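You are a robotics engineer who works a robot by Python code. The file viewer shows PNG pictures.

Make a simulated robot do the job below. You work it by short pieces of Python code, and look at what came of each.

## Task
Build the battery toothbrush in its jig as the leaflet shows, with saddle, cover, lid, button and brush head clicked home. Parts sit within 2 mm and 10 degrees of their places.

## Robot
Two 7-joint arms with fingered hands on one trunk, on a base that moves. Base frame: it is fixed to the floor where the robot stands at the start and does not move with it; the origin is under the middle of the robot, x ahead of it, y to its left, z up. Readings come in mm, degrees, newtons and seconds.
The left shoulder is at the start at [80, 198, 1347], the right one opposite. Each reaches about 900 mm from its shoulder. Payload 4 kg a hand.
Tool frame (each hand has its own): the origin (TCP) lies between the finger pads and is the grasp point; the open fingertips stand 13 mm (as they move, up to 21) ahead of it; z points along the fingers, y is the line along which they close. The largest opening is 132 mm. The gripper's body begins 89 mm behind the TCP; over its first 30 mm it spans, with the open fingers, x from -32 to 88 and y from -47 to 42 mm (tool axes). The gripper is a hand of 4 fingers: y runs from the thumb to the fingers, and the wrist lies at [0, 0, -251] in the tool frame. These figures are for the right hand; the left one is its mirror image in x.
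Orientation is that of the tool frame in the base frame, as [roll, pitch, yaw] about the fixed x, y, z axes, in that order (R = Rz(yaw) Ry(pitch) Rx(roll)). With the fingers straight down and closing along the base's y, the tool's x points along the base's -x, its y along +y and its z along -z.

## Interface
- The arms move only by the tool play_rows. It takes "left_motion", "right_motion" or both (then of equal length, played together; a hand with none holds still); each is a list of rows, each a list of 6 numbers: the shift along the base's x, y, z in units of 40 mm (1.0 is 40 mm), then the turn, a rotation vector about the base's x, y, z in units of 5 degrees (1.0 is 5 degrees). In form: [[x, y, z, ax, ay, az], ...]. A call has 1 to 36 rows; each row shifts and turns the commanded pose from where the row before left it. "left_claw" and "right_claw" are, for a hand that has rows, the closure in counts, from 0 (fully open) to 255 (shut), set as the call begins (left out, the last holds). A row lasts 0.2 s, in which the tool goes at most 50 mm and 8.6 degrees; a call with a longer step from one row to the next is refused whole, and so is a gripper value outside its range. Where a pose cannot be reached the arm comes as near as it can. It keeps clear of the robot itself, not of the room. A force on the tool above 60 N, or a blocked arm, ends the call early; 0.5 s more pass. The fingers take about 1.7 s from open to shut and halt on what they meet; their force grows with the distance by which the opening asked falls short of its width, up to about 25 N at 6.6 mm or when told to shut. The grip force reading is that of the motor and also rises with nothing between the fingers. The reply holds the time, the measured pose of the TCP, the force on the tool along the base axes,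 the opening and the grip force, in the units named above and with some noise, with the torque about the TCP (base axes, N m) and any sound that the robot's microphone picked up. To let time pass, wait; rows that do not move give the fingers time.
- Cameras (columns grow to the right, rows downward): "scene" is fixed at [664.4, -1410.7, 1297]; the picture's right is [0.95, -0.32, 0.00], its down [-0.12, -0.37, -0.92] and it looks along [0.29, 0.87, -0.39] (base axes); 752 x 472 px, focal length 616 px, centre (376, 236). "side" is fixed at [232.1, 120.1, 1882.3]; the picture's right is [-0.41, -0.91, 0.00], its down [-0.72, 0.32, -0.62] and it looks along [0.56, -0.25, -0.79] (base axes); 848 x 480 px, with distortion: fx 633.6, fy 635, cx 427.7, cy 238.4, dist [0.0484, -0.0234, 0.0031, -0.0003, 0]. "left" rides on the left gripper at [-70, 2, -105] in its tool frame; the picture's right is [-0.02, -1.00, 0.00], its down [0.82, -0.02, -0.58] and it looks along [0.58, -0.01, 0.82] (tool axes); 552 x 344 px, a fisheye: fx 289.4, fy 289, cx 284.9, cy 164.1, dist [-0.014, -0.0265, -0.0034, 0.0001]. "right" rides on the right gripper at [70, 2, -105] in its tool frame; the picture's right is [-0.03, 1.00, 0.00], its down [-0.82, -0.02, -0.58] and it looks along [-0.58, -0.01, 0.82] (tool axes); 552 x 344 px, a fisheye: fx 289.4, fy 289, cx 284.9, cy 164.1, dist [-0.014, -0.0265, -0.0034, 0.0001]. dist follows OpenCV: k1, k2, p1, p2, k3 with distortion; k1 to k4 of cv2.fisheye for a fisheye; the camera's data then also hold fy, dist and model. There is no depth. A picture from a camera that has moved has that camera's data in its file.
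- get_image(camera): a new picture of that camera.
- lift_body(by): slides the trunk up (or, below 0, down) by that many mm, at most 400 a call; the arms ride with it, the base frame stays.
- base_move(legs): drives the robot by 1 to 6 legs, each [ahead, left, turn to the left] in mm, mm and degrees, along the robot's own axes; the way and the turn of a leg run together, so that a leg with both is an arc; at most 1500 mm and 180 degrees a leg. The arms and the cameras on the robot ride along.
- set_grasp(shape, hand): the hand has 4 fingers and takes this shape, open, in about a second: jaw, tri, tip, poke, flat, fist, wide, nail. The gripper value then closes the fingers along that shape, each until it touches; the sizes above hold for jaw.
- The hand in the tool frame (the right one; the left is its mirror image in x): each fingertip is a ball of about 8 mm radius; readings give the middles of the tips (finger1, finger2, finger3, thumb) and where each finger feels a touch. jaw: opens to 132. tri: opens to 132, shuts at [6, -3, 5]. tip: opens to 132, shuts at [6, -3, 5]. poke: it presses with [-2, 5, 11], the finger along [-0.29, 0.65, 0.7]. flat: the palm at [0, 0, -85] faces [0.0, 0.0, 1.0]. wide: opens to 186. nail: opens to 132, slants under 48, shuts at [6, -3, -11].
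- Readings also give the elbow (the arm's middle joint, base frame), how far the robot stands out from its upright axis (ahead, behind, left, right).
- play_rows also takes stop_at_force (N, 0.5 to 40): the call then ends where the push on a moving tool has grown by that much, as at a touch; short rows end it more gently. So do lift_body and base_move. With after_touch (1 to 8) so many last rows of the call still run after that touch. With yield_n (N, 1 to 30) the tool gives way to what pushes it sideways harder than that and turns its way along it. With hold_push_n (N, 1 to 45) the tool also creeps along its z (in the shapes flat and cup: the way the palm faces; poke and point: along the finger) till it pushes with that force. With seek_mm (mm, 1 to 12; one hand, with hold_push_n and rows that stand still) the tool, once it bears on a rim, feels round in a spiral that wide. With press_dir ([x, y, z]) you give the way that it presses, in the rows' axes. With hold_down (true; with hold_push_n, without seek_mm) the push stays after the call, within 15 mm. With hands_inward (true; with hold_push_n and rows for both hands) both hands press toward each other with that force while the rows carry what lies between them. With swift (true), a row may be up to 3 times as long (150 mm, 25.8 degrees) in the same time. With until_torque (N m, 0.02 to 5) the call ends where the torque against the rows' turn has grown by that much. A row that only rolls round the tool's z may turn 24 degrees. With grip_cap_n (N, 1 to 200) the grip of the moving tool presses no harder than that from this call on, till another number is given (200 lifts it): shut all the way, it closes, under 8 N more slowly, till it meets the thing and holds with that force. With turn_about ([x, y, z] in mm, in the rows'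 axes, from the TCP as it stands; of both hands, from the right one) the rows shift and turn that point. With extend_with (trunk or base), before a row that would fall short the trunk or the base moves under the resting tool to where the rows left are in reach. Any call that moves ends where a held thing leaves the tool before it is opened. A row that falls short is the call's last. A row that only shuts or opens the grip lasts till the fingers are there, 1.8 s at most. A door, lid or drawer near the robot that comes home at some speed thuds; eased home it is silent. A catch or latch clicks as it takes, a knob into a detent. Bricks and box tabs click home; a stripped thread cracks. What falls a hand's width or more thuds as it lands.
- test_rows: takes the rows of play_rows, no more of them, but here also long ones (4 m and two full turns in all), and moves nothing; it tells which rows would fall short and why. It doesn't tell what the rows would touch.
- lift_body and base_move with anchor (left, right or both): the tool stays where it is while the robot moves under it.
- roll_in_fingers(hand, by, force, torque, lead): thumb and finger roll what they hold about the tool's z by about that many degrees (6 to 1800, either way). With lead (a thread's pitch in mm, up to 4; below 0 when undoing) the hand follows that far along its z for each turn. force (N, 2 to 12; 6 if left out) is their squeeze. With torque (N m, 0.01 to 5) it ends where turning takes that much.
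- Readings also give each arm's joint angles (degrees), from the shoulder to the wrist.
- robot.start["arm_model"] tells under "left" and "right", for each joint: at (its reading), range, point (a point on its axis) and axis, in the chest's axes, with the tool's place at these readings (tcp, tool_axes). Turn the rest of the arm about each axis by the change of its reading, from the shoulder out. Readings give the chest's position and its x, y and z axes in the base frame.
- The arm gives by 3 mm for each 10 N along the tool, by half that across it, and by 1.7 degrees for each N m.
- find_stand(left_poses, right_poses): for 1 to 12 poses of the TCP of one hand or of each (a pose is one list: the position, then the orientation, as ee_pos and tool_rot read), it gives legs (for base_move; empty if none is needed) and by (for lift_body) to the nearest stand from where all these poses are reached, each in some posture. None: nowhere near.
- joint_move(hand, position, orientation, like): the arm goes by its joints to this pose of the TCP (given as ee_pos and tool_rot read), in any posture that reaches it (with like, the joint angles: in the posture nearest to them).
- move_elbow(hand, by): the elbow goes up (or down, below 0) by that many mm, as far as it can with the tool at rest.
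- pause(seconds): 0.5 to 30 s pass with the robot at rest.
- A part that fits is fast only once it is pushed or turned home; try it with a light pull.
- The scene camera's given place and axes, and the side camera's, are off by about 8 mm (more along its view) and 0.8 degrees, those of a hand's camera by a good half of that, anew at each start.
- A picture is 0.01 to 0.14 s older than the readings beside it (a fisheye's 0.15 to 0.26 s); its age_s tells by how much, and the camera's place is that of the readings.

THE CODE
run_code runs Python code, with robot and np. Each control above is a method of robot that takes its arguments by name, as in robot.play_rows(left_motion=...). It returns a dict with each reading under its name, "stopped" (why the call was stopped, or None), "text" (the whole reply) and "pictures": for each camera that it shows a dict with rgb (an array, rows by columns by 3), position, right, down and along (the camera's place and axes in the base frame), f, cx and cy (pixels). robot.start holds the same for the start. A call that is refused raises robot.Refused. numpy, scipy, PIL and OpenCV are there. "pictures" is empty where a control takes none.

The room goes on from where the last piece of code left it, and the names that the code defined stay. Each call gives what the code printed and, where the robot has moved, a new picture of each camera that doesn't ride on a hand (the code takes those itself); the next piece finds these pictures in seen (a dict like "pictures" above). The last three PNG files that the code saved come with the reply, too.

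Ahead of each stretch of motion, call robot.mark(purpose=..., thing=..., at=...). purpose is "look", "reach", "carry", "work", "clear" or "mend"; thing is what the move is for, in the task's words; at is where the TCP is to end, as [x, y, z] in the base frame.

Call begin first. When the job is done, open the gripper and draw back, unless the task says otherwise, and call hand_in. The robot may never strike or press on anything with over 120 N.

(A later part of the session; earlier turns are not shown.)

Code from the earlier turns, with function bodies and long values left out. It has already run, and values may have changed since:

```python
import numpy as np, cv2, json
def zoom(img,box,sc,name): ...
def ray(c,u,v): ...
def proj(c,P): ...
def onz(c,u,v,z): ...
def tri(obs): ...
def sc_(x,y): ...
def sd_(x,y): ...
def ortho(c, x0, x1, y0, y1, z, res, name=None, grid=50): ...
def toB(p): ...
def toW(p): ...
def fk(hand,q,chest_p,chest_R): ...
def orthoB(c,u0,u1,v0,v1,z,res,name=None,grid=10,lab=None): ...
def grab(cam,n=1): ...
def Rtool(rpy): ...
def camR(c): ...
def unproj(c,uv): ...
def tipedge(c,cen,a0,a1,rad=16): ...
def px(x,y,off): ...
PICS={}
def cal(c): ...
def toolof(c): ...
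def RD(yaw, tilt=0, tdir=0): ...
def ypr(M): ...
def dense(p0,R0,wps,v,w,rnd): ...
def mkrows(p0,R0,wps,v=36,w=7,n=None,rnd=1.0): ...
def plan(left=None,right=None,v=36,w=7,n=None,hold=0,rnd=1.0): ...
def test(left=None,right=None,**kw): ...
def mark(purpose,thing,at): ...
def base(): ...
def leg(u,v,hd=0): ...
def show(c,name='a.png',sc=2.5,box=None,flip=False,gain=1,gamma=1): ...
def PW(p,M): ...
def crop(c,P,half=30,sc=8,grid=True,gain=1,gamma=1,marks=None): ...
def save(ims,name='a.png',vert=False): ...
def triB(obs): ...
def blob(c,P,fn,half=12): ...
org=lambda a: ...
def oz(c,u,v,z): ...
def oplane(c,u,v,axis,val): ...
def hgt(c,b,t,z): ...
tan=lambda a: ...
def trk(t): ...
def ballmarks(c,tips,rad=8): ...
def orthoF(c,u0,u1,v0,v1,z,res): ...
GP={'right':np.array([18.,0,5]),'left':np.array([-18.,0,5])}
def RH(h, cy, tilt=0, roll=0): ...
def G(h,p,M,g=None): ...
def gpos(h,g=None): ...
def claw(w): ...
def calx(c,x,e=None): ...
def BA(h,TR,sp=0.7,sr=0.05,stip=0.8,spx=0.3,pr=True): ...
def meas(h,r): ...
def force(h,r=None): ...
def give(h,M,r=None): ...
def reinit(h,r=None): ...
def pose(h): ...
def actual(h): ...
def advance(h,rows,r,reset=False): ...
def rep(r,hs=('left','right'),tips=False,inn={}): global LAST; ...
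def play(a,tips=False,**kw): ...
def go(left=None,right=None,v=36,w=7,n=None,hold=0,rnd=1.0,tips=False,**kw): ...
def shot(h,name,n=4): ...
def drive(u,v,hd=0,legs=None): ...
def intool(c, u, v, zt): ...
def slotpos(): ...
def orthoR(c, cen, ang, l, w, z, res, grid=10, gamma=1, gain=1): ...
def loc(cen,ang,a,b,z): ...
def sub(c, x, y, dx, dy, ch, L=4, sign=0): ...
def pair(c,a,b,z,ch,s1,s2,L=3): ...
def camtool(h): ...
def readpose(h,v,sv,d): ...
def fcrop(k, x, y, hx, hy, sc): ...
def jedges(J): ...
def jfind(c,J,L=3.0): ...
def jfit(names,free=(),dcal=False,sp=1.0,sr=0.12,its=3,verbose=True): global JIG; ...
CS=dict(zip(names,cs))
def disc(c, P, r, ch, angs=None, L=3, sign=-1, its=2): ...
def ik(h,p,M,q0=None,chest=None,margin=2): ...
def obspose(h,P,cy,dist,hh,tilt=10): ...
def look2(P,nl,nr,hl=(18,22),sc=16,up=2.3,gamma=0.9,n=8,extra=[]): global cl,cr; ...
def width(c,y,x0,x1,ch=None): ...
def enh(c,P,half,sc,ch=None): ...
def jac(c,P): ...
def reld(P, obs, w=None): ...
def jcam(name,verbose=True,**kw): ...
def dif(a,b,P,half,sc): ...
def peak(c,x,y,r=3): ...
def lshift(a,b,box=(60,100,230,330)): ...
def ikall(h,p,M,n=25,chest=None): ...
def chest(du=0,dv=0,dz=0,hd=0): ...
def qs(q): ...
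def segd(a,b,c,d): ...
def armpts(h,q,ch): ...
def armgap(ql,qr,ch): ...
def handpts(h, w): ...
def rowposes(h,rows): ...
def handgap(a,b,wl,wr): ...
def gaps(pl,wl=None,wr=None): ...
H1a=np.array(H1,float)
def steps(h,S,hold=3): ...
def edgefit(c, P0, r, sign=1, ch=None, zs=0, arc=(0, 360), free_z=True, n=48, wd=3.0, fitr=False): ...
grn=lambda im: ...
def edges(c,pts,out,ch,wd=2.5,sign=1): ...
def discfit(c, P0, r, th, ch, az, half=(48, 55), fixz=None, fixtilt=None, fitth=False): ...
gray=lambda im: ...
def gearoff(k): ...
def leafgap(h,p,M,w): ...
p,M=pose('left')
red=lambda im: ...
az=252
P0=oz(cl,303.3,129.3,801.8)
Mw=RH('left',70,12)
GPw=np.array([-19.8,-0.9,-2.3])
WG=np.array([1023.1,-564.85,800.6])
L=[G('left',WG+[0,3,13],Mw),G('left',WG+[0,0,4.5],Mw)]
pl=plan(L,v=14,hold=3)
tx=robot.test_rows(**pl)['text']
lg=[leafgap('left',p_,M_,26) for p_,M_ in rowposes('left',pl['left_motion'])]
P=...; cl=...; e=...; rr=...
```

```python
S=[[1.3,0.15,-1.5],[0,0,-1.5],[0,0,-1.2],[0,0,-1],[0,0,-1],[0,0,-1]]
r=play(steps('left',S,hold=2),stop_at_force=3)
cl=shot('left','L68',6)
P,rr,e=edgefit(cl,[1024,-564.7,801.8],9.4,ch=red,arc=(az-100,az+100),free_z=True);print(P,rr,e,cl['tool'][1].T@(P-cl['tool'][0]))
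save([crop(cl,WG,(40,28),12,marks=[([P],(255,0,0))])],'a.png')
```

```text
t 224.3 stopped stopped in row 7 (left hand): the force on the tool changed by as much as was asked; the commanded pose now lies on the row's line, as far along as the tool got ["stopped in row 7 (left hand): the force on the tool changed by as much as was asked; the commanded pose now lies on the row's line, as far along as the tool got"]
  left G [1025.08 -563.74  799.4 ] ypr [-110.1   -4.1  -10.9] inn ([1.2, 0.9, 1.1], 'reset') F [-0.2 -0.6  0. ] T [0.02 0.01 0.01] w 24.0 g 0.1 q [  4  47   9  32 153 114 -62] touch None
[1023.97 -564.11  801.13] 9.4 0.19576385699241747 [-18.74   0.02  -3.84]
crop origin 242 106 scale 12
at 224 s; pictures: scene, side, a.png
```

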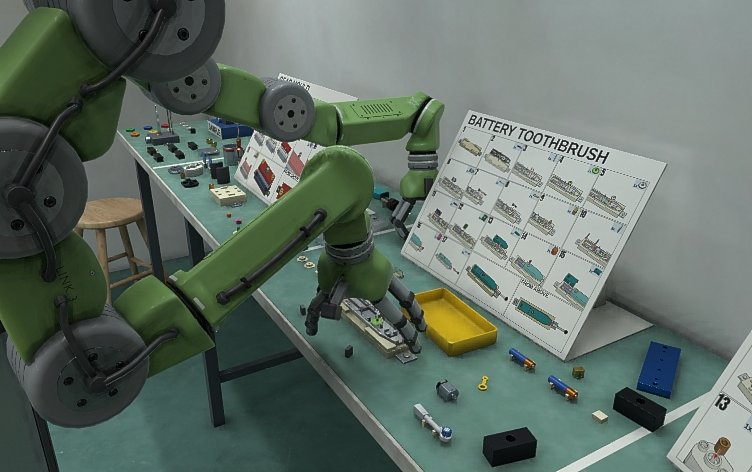

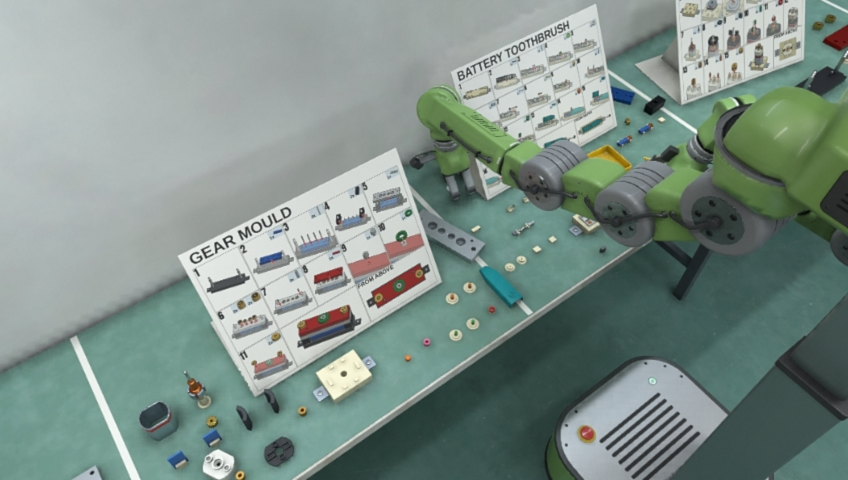

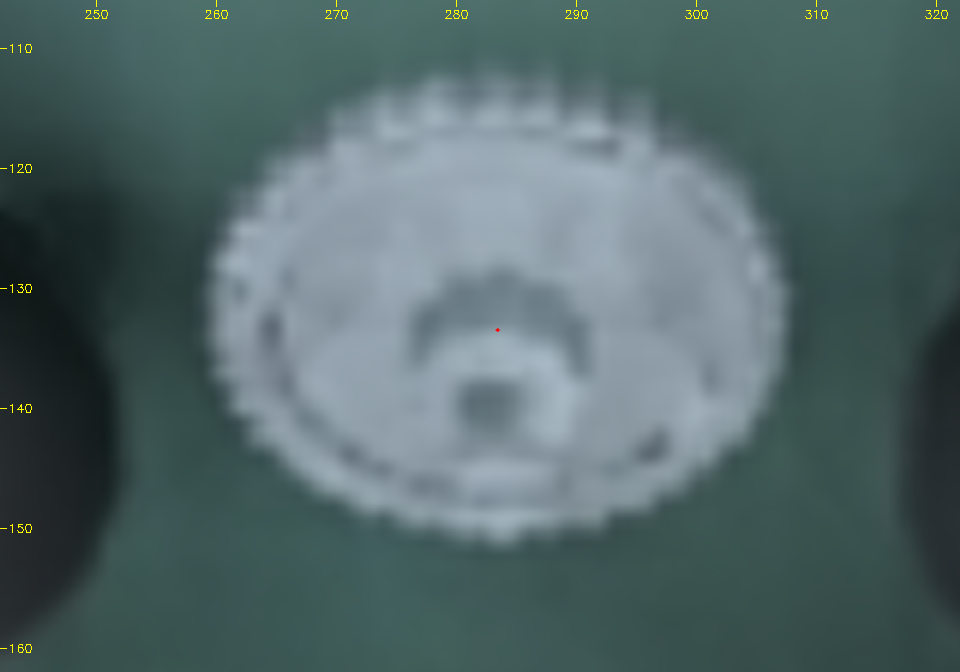

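```python
r=play({'left_motion':[[0.]*6]*6},True,left_claw=255,grip_cap_n=8,hold_push_n=3);reinit('left',r)
cl=shot('left','L69',6);im1=crop(cl,(285,134),(40,28),10)
p,M=pose('left');mark('carry','white gear',p+[0,6,16])
r=go([(p+[0,0,6],Mw),(p+[0,6,16],Mw)],n=4,hold=3,tips=True)
cl=shot('left','L70',8)
save([im1,crop(cl,(285,134),(40,28),10)],'a.png')
```

```text
t 226.5 stopped None []
  left G [1025.44 -564.04  799.43] ypr [-110.2   -4.1  -10.9] inn ([0.3, -0.4, -1.0], 'reset') F [0.1 0.2 3.4] T [ 0.07  0.01 -0.02] w 6.2 g 8.2 q [  4  46   9  33 153 113 -61] touch [[-20.0, 9.8, -4.0], None, None, [-20.2, -10.3, -4.0]]
   tips [[-18.2, 15.0, -10.5], [17.5, 7.0, -12.2], [18.4, -6.3, -11.5], [-18.5, -12.6, -10.7]]
crop origin 245 106 scale 10
t 228.0 stopped None []
  left G [1024.72 -558.44  814.36] ypr [-110.    -4.1  -11.1] inn [-1.2, -0.5, 0.0] F [-0.   0.5  0. ] T [-0.03 -0.03  0.  ] w 6.0 g 3.8 q [  4  45  12  34 151 117 -64] touch [[-19.0, 9.5, -4.4], None, None, [-18.2, -9.4, -2.0]]
   tips [[-18.2, 15.0, -10.5], [18.3, 5.9, -10.9], [17.4, -6.3, -10.9], [-19.0, -13.6, -11.0]]
crop origin 245 106 scale 10
at 228 s; pictures: scene, side, a.png
```

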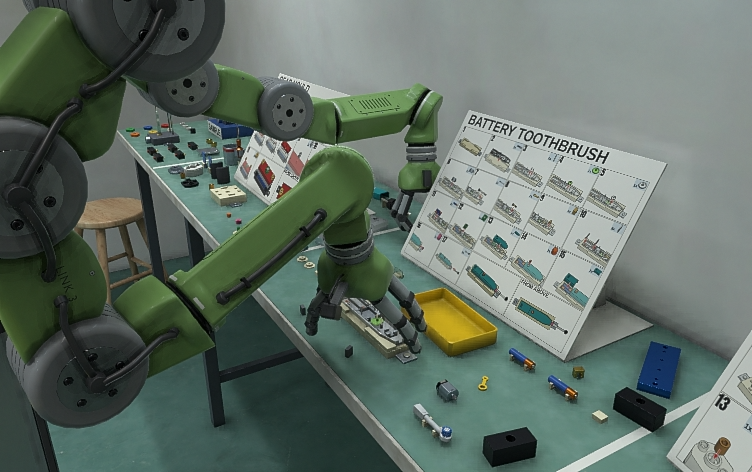

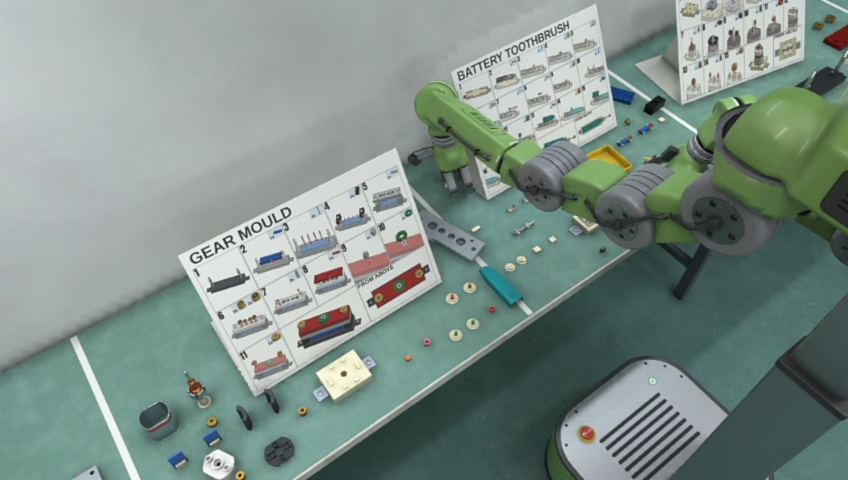

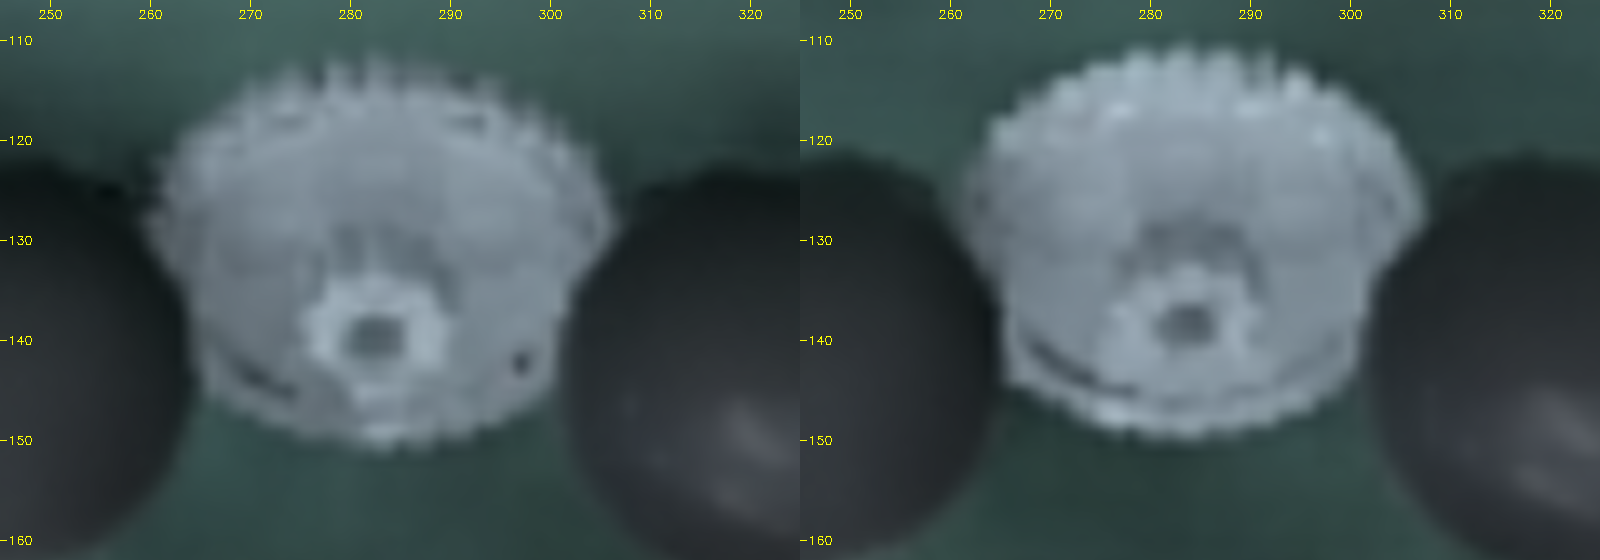

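```python
r=play({'left_motion':[[0.]*6]*3},True,left_claw=255,grip_cap_n=7)
cl=shot('left','L71',8)
save([crop(cal(PICS['L70']),(285,134),(40,28),10),crop(cl,(285,134),(40,28),10)],'a.png')
for k in ('L68','L69','L70','L71'):
    c=cal(PICS[k]);p,M=c['tool'];P0=p+M@[-18.9,0,-3.8];x,e=discfit(c,P0,9.4,0.6,red,250,fixz=P0[2],half=(40,50));print(k,x[[0,1,3]].round(2),round(e,2),(M.T@(np.r_[x[:2],P0[2]]-p)).round(2))
```

```text
t 228.9 stopped None []
  left G [1024.72 -558.44  814.36] ypr [-110.    -4.1  -11.1] inn [-0.5, -0.3, 0.0] F [0.1 0.1 0. ] T [-0.   -0.01  0.01] w 6.0 g 3.4 q [  4  45  12  34 151 117 -64] touch [[-18.9, 9.9, -4.0], None, None, [-18.5, -8.9, -2.9]]
   tips [[-18.2, 15.0, -10.5], [18.3, 5.9, -10.9], [17.4, -6.3, -10.9], [-19.0, -13.6, -11.0]]
crop origin 245 106 scale 10
crop origin 245 106 scale 10
L68 [1023.87 -564.24    0.56] 0.43 [-18.6    0.07  -3.74]
L69 [1024.02 -564.32    0.14] 0.39 [-18.73   0.35  -3.76]
L70 [1024.03 -558.04   -1.91] 0.28 [-19.6   -0.11  -3.95]
L71 [1023.99 -558.04   -1.88] 0.26 [-19.58  -0.07  -3.94]
at 229 s; pictures: scene, side, a.png
```

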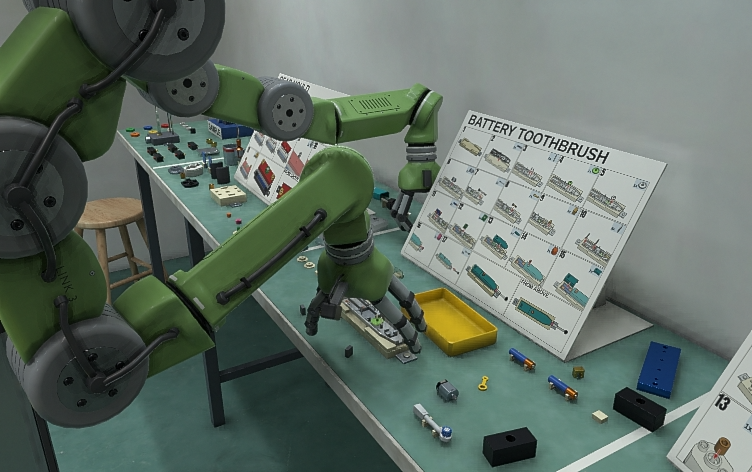

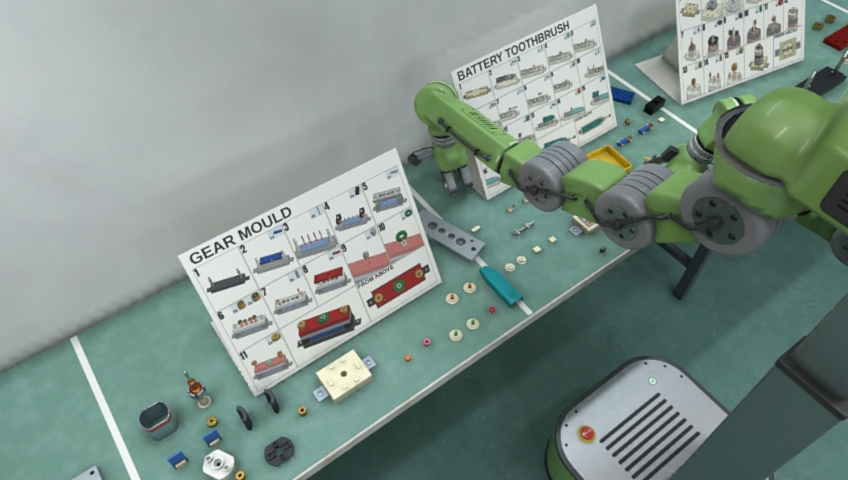

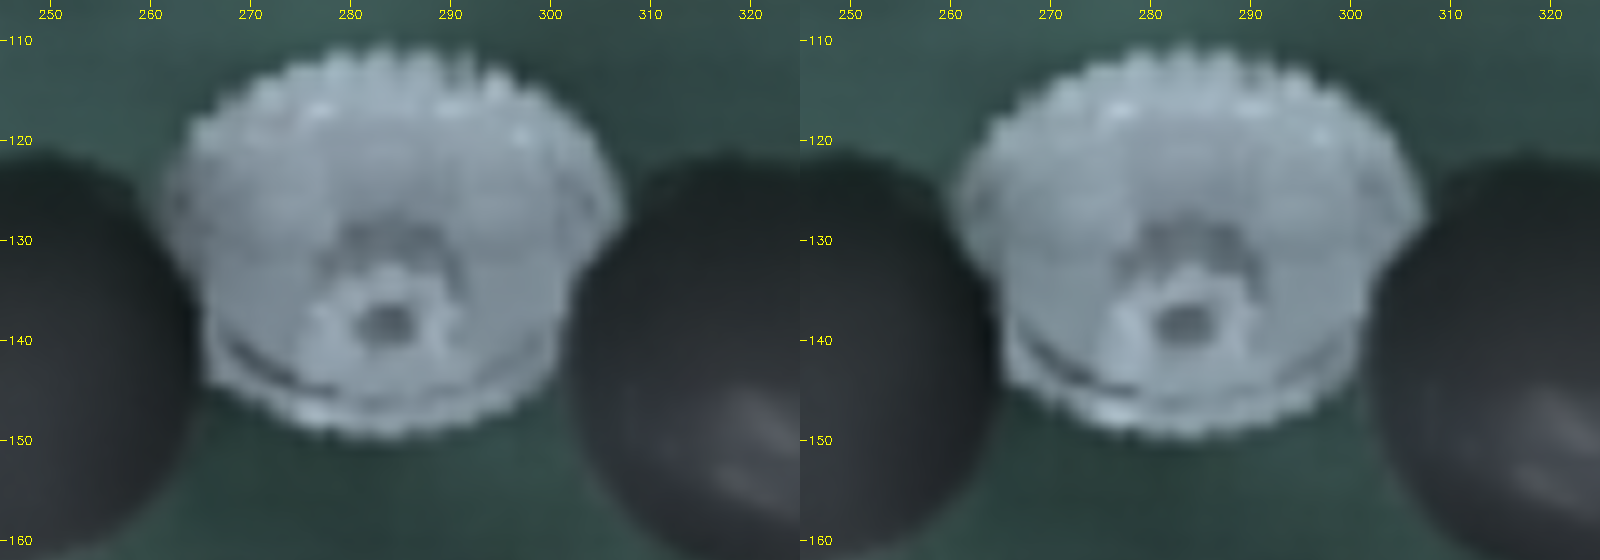

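```python
GR=np.array([18,0,-11.])
for nm,P,cy,t in (('motor',[767,-992,810],270,10),('bay',[764.6,-789,830],270,10),('link',[820,-1003,808],300,8),('linkjig',[764.6,-845,838],270,8),('saddle',[941,-1062,808],270,8),('batt',[895,-1082,815],270,8),('battjig',[770,-755,830],270,8)):
    M=RH('right',cy,t);q,e=ik('right',*G('right',P,M,GR));print(nm,qs(q),round(e,1),armpts('right',q,chest())[3:5].round().tolist())
for nm,P,cy,t in (('wg',[764.6,-837,828],88,9),('shaft',[834,-620,808],90,8),('shaftjig',[764.6,-865,824],90,8),('contact',[895,-685,810],90,8)):
    M=RH('left',cy,t);q,e=ik('left',*G('left',P,M));print(nm,qs(q),round(e,1),armpts('left',q,chest())[3:5].round().tolist())
MO=np.array([767,-998,807.])
for k in ('R54','R47','L63'):
    c=CS[k];print(k,proj(c,toW(MO)))
save([crop(CS['R54'],MO,(40,30),8),crop(CS['L63'],MO,(40,30),8),crop(grab('scene',6),MO,(40,30),8)],'a.png')
```

```text
motor    9  -33   59   80  139  136  -57 0.0 [[467.0, -972.0, 1002.0], [569.0, -987.0, 993.0]]
bay  -27  -22   51   82  139  135  -21 0.0 [[499.0, -947.0, 993.0], [592.0, -900.0, 995.0]]
link    7  -23   63   63  135  137  -87 0.0 [[524.0, -979.0, 1017.0], [627.0, -992.0, 1003.0]]
linkjig  -19  -30   59   81  135  138  -31 0.0 [[484.0, -960.0, 1003.0], [582.0, -925.0, 1005.0]]
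saddle   13   16   31   54  142  128  -57 0.0 [[642.0, -1012.0, 1026.0], [742.0, -1034.0, 1009.0]]
batt   16    3   43   58  138  134  -64 0.0 [[602.0, -1013.0, 1018.0], [701.0, -1042.0, 1006.0]]
battjig  -32  -16   49   78  136  136  -16 0.0 [[518.0, -930.0, 995.0], [606.0, -874.0, 996.0]]
wg  -38   -1   29   88  132  143  -17 0.0 [[535.0, -640.0, 977.0], [617.0, -703.0, 987.0]]
shaft   -5   -8   36   84  132  144  -49 0.0 [[537.0, -582.0, 979.0], [641.0, -590.0, 981.0]]
shaftjig  -42    3   26   85  132  140  -10 0.0 [[544.0, -656.0, 981.0], [622.0, -725.0, 988.0]]
contact  -12    8   28   73  137  136  -36 0.0 [[600.0, -607.0, 996.0], [702.0, -629.0, 993.0]]
R54 [[45.93 53.62]]
R47 [[46.12 54.06]]
L63 [[292.62 271.42]]
crop origin 6 24 scale 8
crop origin 253 241 scale 8
crop origin 405 356 scale 8
at 229 s; pictures: a.png
```

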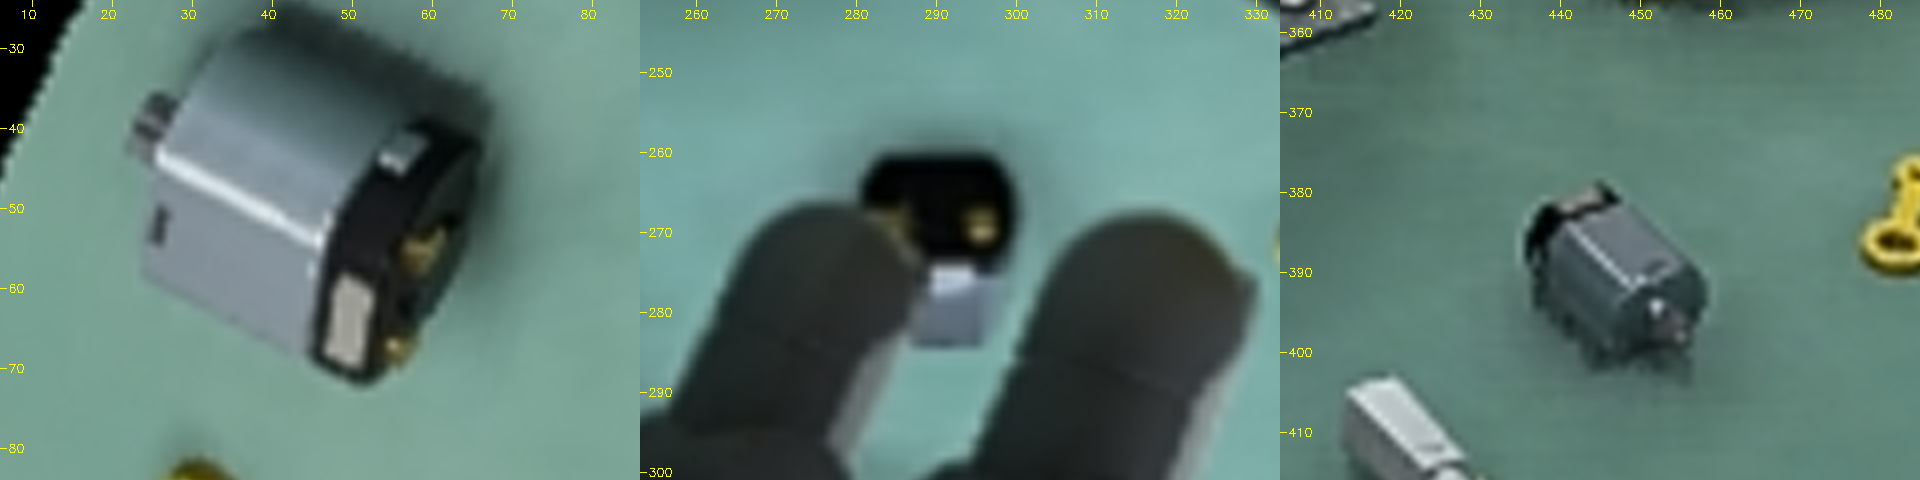

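```python
c=CS['R54'];show(c,'a.png',3)
print('motor top corners',[oz(c,x,y,813.7).round(1) for x,y in ((25.7,43.3),(23.8,58.3),(47,54.7),(45,68.3),(52.5,57),(51.5,71.5))])
im=orthoR(c,[850,-930],0,160,120,830,4) if False else None
```

```text
motor top corners [array([  758.7, -1011.9,   813.7]), array([  770.7, -1012.4,   813.7]), array([ 759.8, -993.2,  813.7]), array([ 770.5, -993.4,  813.7]), array([ 759.6, -988.9,  813.7]), array([ 770.6, -988.1,  813.7])]
at 229 s; pictures: a.png
```

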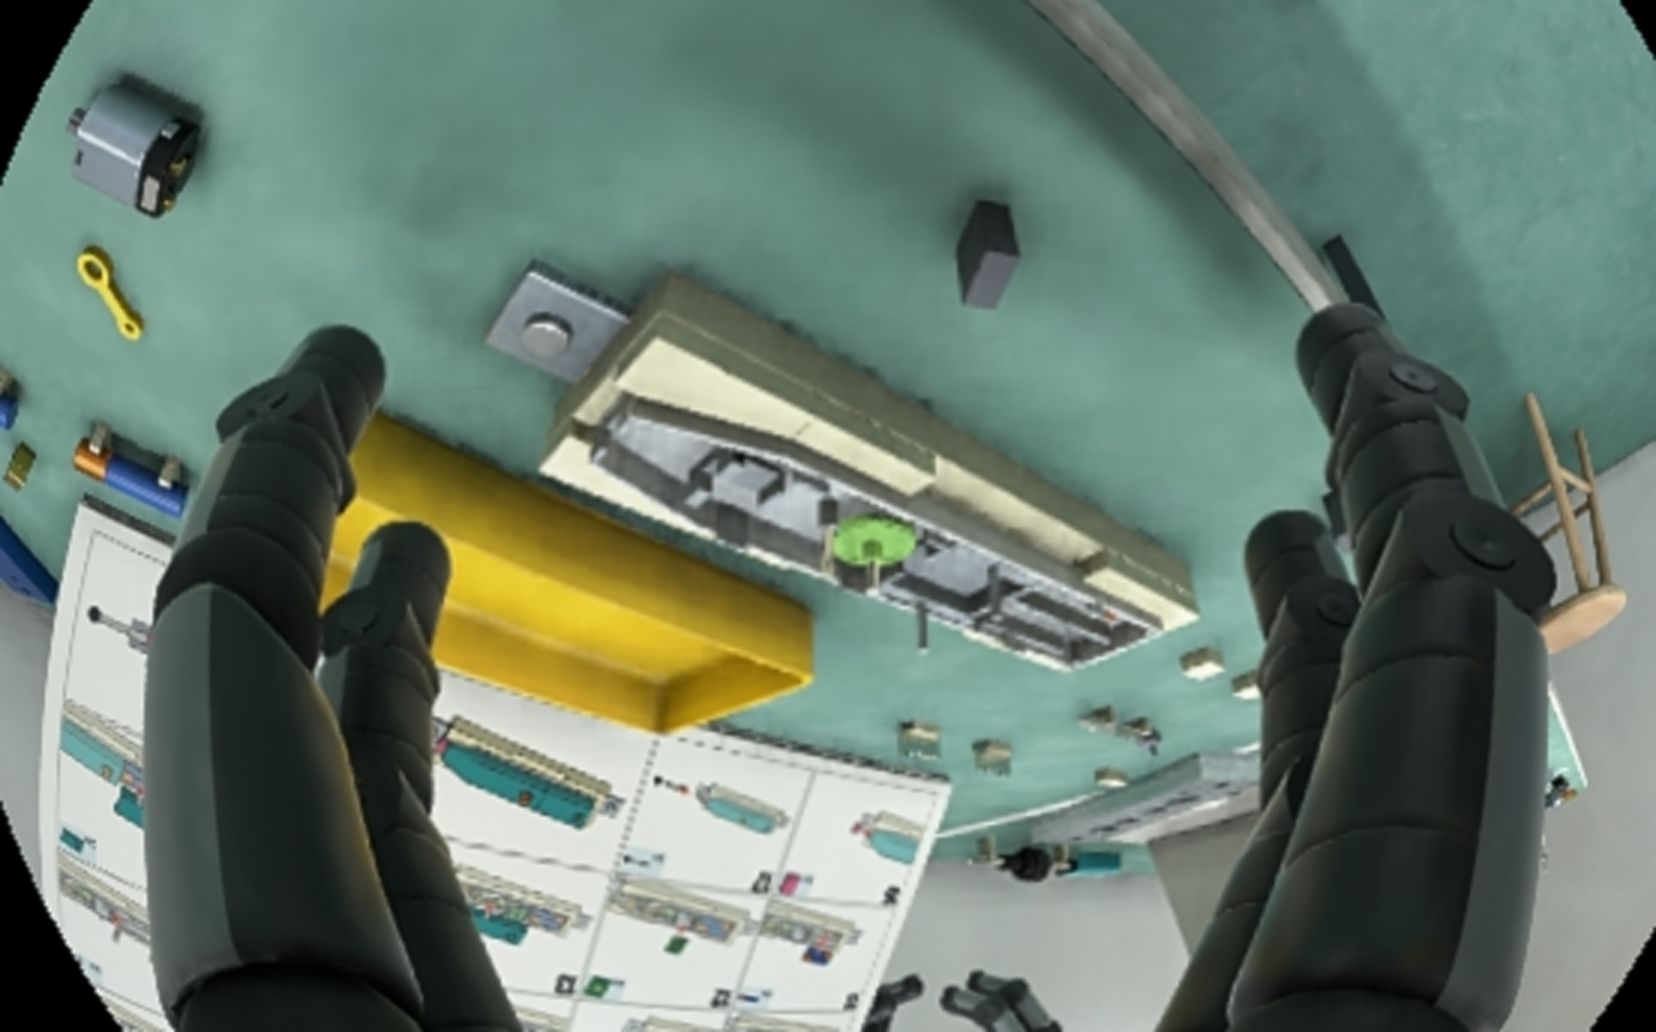

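```python
sc=grab('scene',6)
print([oz(sc,x,y,830).round() for x,y in ((448,344),(401,298),(497,329),(447,287))], oz(CS['R34'],131,143,800).round(), oz(CS['R54'],811/3,680/3,830).round())
c=CS['R54'];H2a=oplane(c,275.8,176.3,0,764.3);H2b=oz(c,275.8,176.3,822);print(H2a,H2b)
WB=np.array([-19.7,-0.1,-2.2]);GP['left']=WB
g=gpos('left');Mg3=RH('left',88,9)
hov=np.array([764.2,-836.8,837.5])
L=[G('left',g+[0,22,28],Mw),G('left',[925,-522,868],Mw),G('left',[810,-630,868],Mg3),G('left',[768,-800,858],Mg3),G('left',hov+[0,0,12],Mg3),G('left',hov,Mg3)]
GP['right']=GR;Mm=RH('right',268.5,12)
p0,Mr0=pose('right');MG=np.array([765.1,-993.5,810.6])
Rr=[(p0+[0,-8,22],Mr0),G('right',MG+[-12,0,62],Mm),G('right',MG+[0,0,24],Mm)]
pl=plan(L,Rr,v=32,hold=4)
# let the right hand finish early
pr_=plan(None,Rr,v=26)['right_motion'];pl['right_motion']=pr_+[[0.]*6]*(len(pl['left_motion'])-len(pr_))
tx=robot.test_rows(**pl)['text'];print(len(pl['left_motion']),tx[:100],gaps(pl,20,60),[leafgap('left',p_,M_,20) for p_,M_ in rowposes('left',pl['left_motion'])])
ql,_=ik('left',*L[-1]);qr,_=ik('right',*Rr[-1]);print(armgap(ql,qr,chest()))
```

```text
[array([ 808., -948.,  830.]), array([ 823., -806.,  830.]), array([ 892., -953.,  830.]), array([ 907., -813.,  830.])] [ 822. -934.  800.] [ 819. -798.  830.]
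[ 764.3  -836.67  821.63] [ 763.82 -837.06  822.  ]
23 every row is in reach
left fingertips at the last pose, as now bent (base frame): [[907.0, -662.0, 8 [357, 366, 371, 371, 370, 363, 346, 326, 306, 285, 262, 234, 204, 175, 146, 117, 88, 72, 66, 66, 66, 66, 66] [15, 21, 25, 19, 25, 38, 52, 63, 79, 98, 111, 119, 124, 130, 135, 140, 141, 137, 136, 136, 136, 136, 136]
183.567973538301
at 229 s; pictures: scene, side
```

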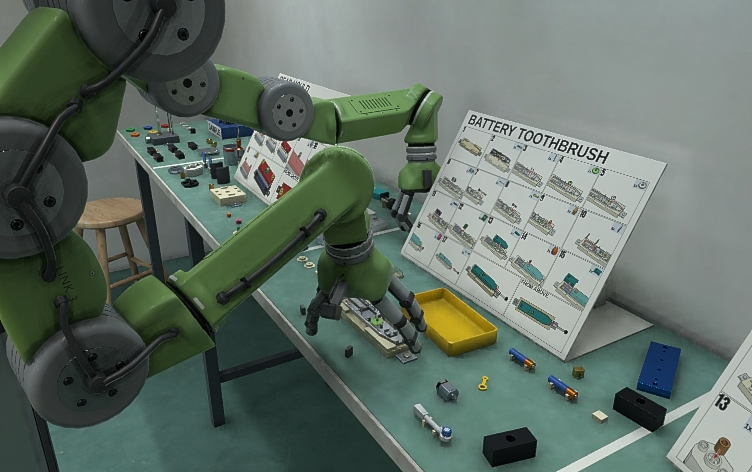

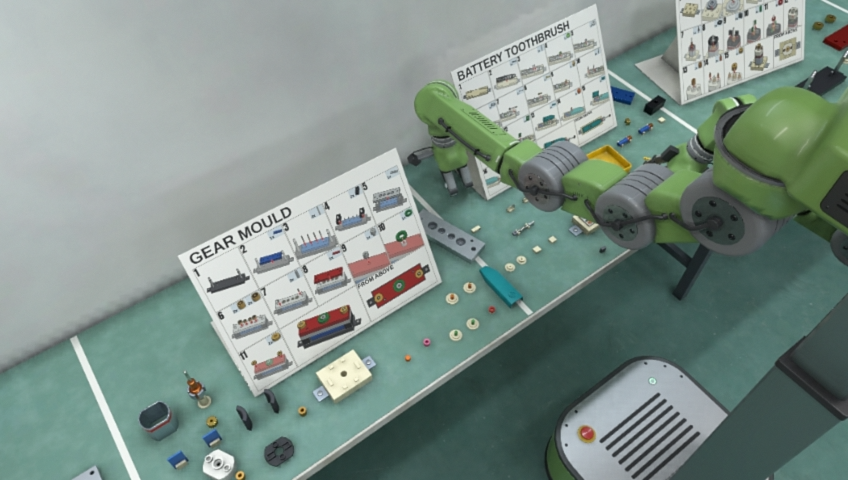

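```python
mark('carry','white gear',L[-1][0])
r=play(pl,right_claw=claw(32))
shot('left','L72',10);cl=jcam('L72');cr=shot('right','R55',8)
H2a=np.array([764.2,-836.8,822]);mk=[([H2a+[0,0,k] for k in (0,5,10.5)],(255,0,0)),([H1a+[0,0,k] for k in (0,13.7)],(0,0,255))]
save([crop(cl,H2a+[0,4,6],(36,42),9,gamma=0.9,marks=mk),crop(cr,MG,(44,42),9,marks=[([MG],(255,0,0))])],'a.png')
```

```text
t 234.9 stopped None []
  left G [ 765.26 -835.63  838.57] ypr [-91.9  -0.2  -9.1] inn [1.3, 1.3, 1.3] F [-0.1  0.   0. ] T [-0.01 -0.03 -0.03] w 6.0 g 3.5 q [-38  -2  31  89 129 146 -20] touch [[-19.0, 10.8, -3.2], None, None, [-19.3, -9.5, -3.2]]
  right G [ 764.48 -993.91  833.98] ypr [-91.6   0.3  12.1] inn [-0.9, -0.6, -0.8] F [ 0.2 -0.1  0.2] T [ 0.03 -0.02 -0.01] w 32.2 g 0.0 q [ 10 -31  57  86 133 147 -63] touch None
L72 n 33 rms 0.25 dp [-0.37 -0.4   0.47] dr [ 0.    0.06 -0.09]
crop origin 247 65 scale 9
crop origin 231 58 scale 9
at 235 s; pictures: scene, side, a.png
```

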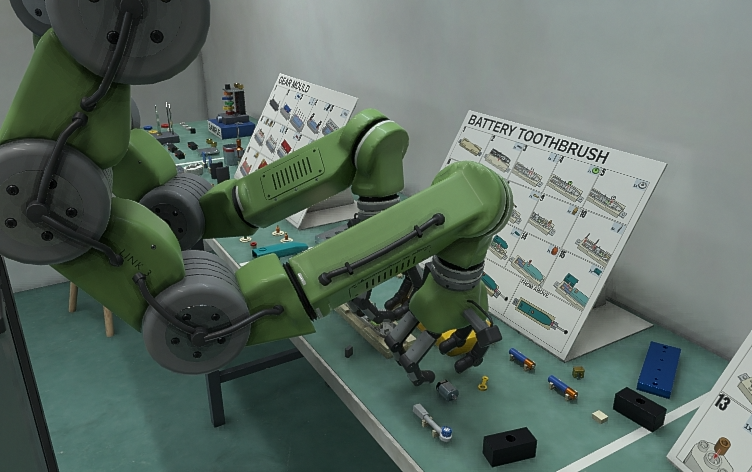

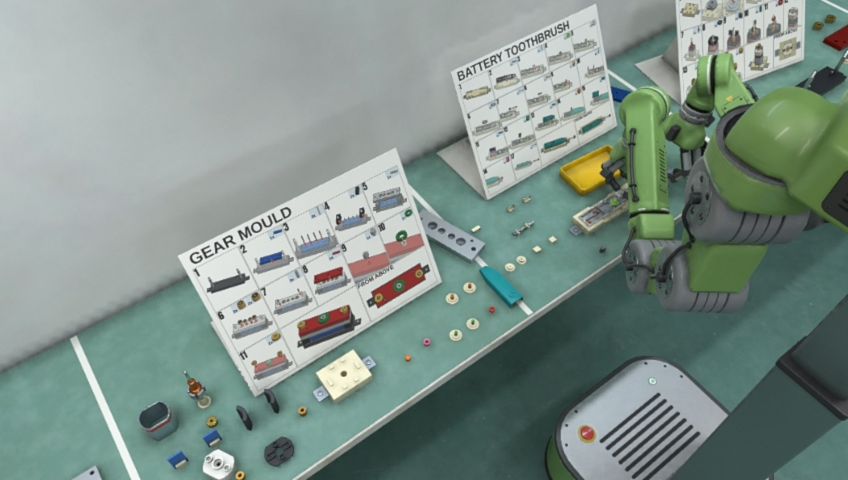

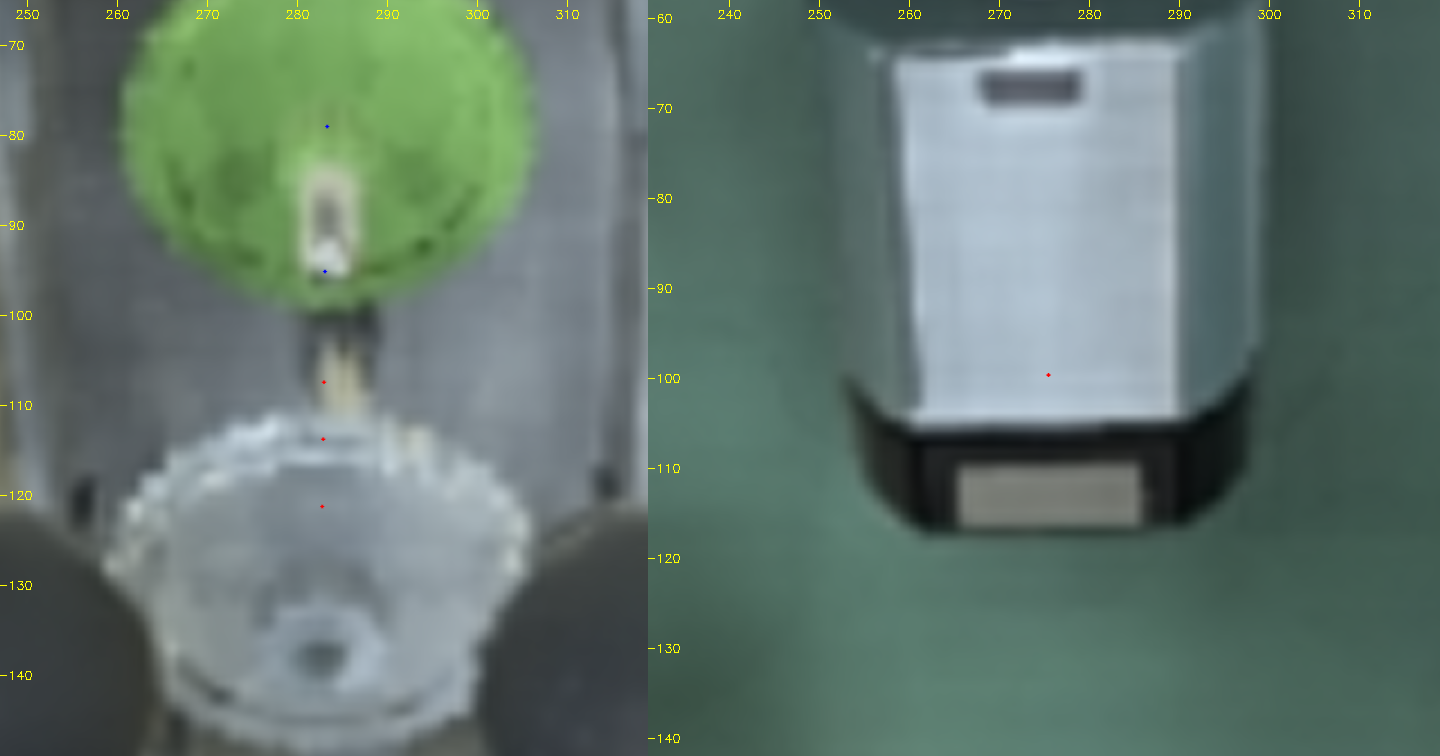

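```python
c=CS['L72'];p,M=c['tool']
print('rear top',oz(c,283.3,94.2,832.4).round(2),'green',edgefit(c,[764.6,-824,820.4],9.55,ch=grn,arc=(170,370),free_z=False,fitr=True))
print('front base',oz(c,285.2,105.8,822).round(2))
zt=(p+M@[-19.6,0,-3.7])[2];print('gear top z',zt,'bore',oz(c,282.3,138,zt+3.4).round(2),'rim',oz(c,282.2,131.5,zt).round(2),'G jig',p+M@WB)
c=cr
print('motor',[oz(c,x,y,813.7).round(1) for x,y in ((258.5,64.3),(290,62.8),(261.3,105),(289.7,104.5),(261.5,117.3),(290,117))], oz(c,251,80,807).round(1),oz(c,299.7,80,807).round(1))
show(cr,'a.png',2)
```

```text
rear top [ 764.71 -823.76  832.4 ] green (array([ 764.64, -823.69,  820.4 ]), np.float64(9.620590940861888), np.float64(0.21551114218579204))
front base [ 765.21 -835.96  822.  ]
gear top z 840.5368183630156 bore [ 764.13 -836.45  843.94] rim [ 764.07 -835.94  840.54] G jig [ 764.69 -836.02  839.04]
motor [array([  769.8, -1011.6,   813.7]), array([  758.6, -1011.5,   813.7]), array([ 770.6, -993.4,  813.7]), array([ 759.5, -993. ,  813.7]), array([ 771.2, -987.2,  813.7]), array([ 759.6, -986.7,  813.7])] [  774.3 -1001.3   807. ] [  755.1 -1000.1   807. ]
at 235 s; pictures: a.png
```

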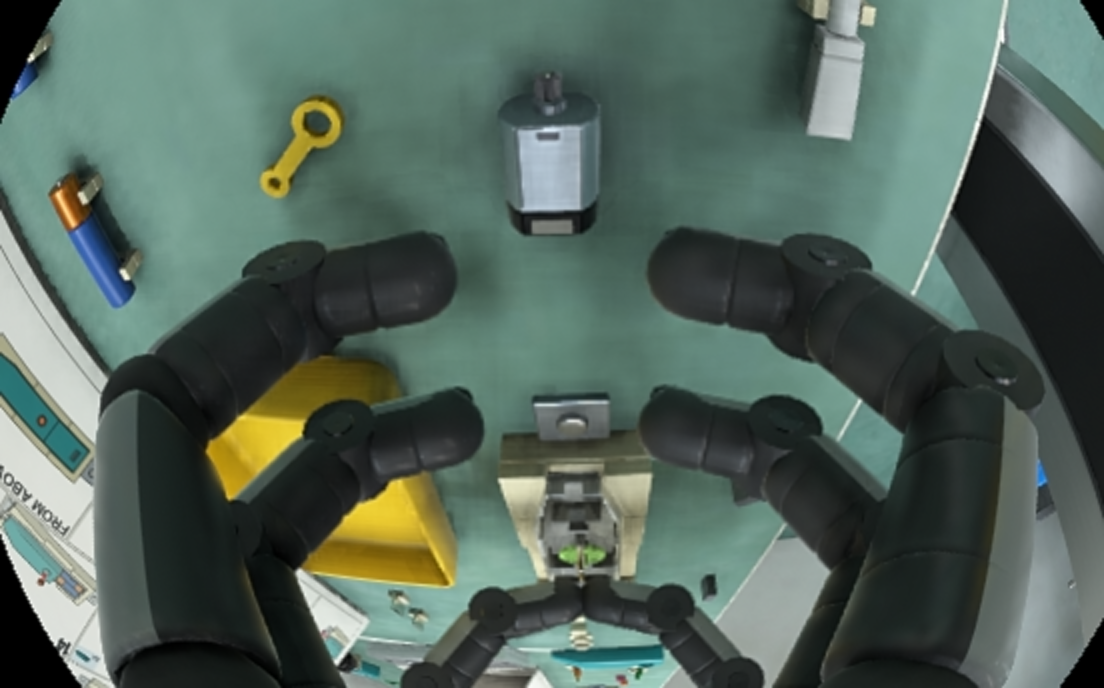

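```python
g=gpos('left');Mg4=RH('left',88,10.5)
mark('work','white gear',G('left',[765.2,-836,823],Mg4)[0])
r=go([G('left',g+[1.1,0.1,-2.5],Mg4),G('left',g+[1.1,0.1,-5.2],Mg4)],n=3,hold=2)
shot('left','L73',6);cl=jcam('L73');im1=crop(cl,(283,118),(36,42),9,gamma=0.9)
c=cl;p,M=c['tool'];zt=(p+M@[-19.6,0,-3.7])[2];print(zt)
save([im1],'a.png')
```

```text
t 236.4 stopped None []
  left G [ 765.84 -836.16  833.24] ypr [-91.9  -0.3 -10.6] inn [-1.1, -1.3, -0.2] F [-0.1 -0.1 -0.1] T [-0.   -0.02  0.02] w 5.6 g 3.1 q [-37  -2  29  90 133 143 -18] touch [[-18.6, 10.6, -2.7], None, None, [-20.1, -9.0, -3.1]]
L73 n 34 rms 0.18 dp [ 0.44  0.07 -0.07] dr [0.08 0.04 0.07]
crop origin 247 76 scale 9
834.5669029834604
at 236 s; pictures: scene, side, a.png
```

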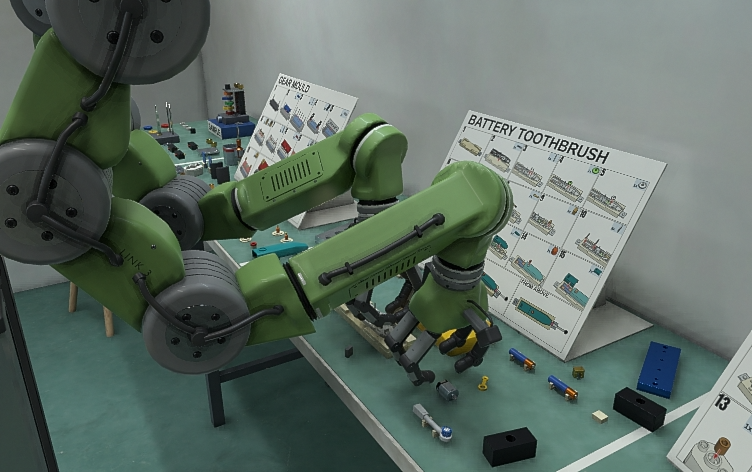

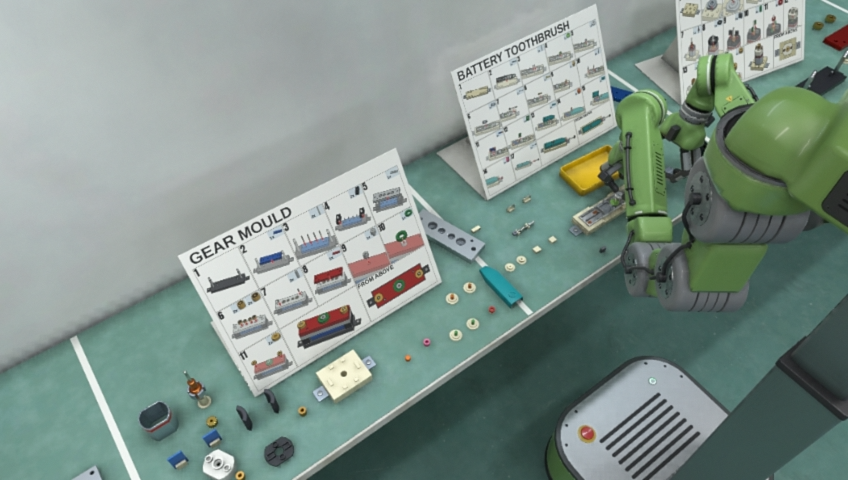

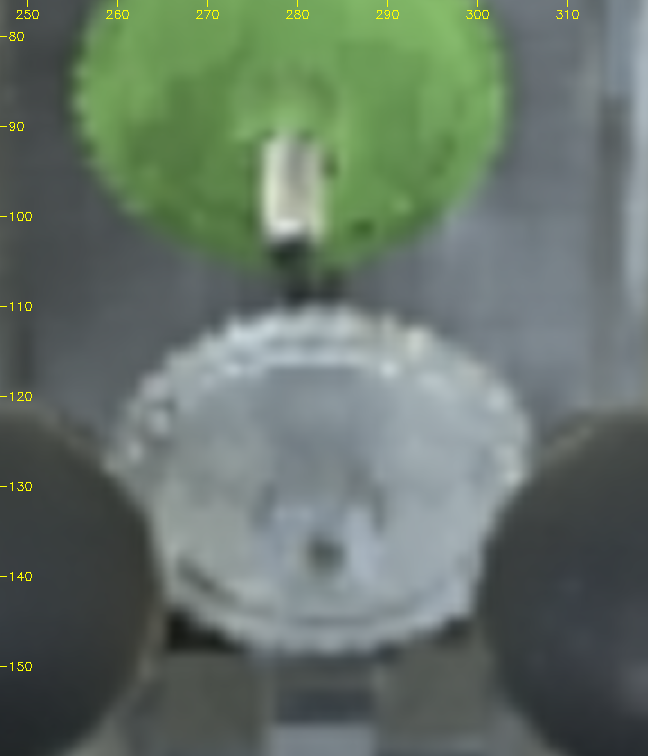

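```python
r=play({'left_motion':[[0.]*6]*3},hold_push_n=4,seek_mm=2,press_dir=[0,0,-1]);reinit('left',r)
shot('left','L74',8);cl=jcam('L74');cr=shot('right','R56',8)
save([crop(cl,(283,122),(40,42),9,gamma=0.9),crop(cr,H2a+[0,0,3],(30,28),13,gamma=0.9)],'a.png')
```

```text
t 246.2 stopped stopped in row 3 (left hand): the held thing left the tool; the commanded pose is now the measured one ['the left tool went since the first touch: [0.4, -2.8, -8.7]', 'stopped in row 3 (left hand): the held thing left the tool; the commanded pose is now the measured one']
  left G [ 766.31 -838.7   822.42] ypr [-92.3  -0.7  -9.4] inn ([0.4, -2.6, -11.9], 'reset') F [ 0.1 -0.5  2.3] T [ 0.02 -0.01  0.04] w 1.0 g 7.0 q [-38   0  27  88 133 142 -17] touch [[-22.2, 1.9, -6.4], None, None, [-21.0, -0.7, -10.9]]
L74 n 15 rms 0.22 dp [ 0.12 -0.25  1.14] dr [-0.03  0.04 -0.05]
crop origin 243 80 scale 9
crop origin 261 249 scale 13
at 247 s; pictures: scene, side, a.png
```

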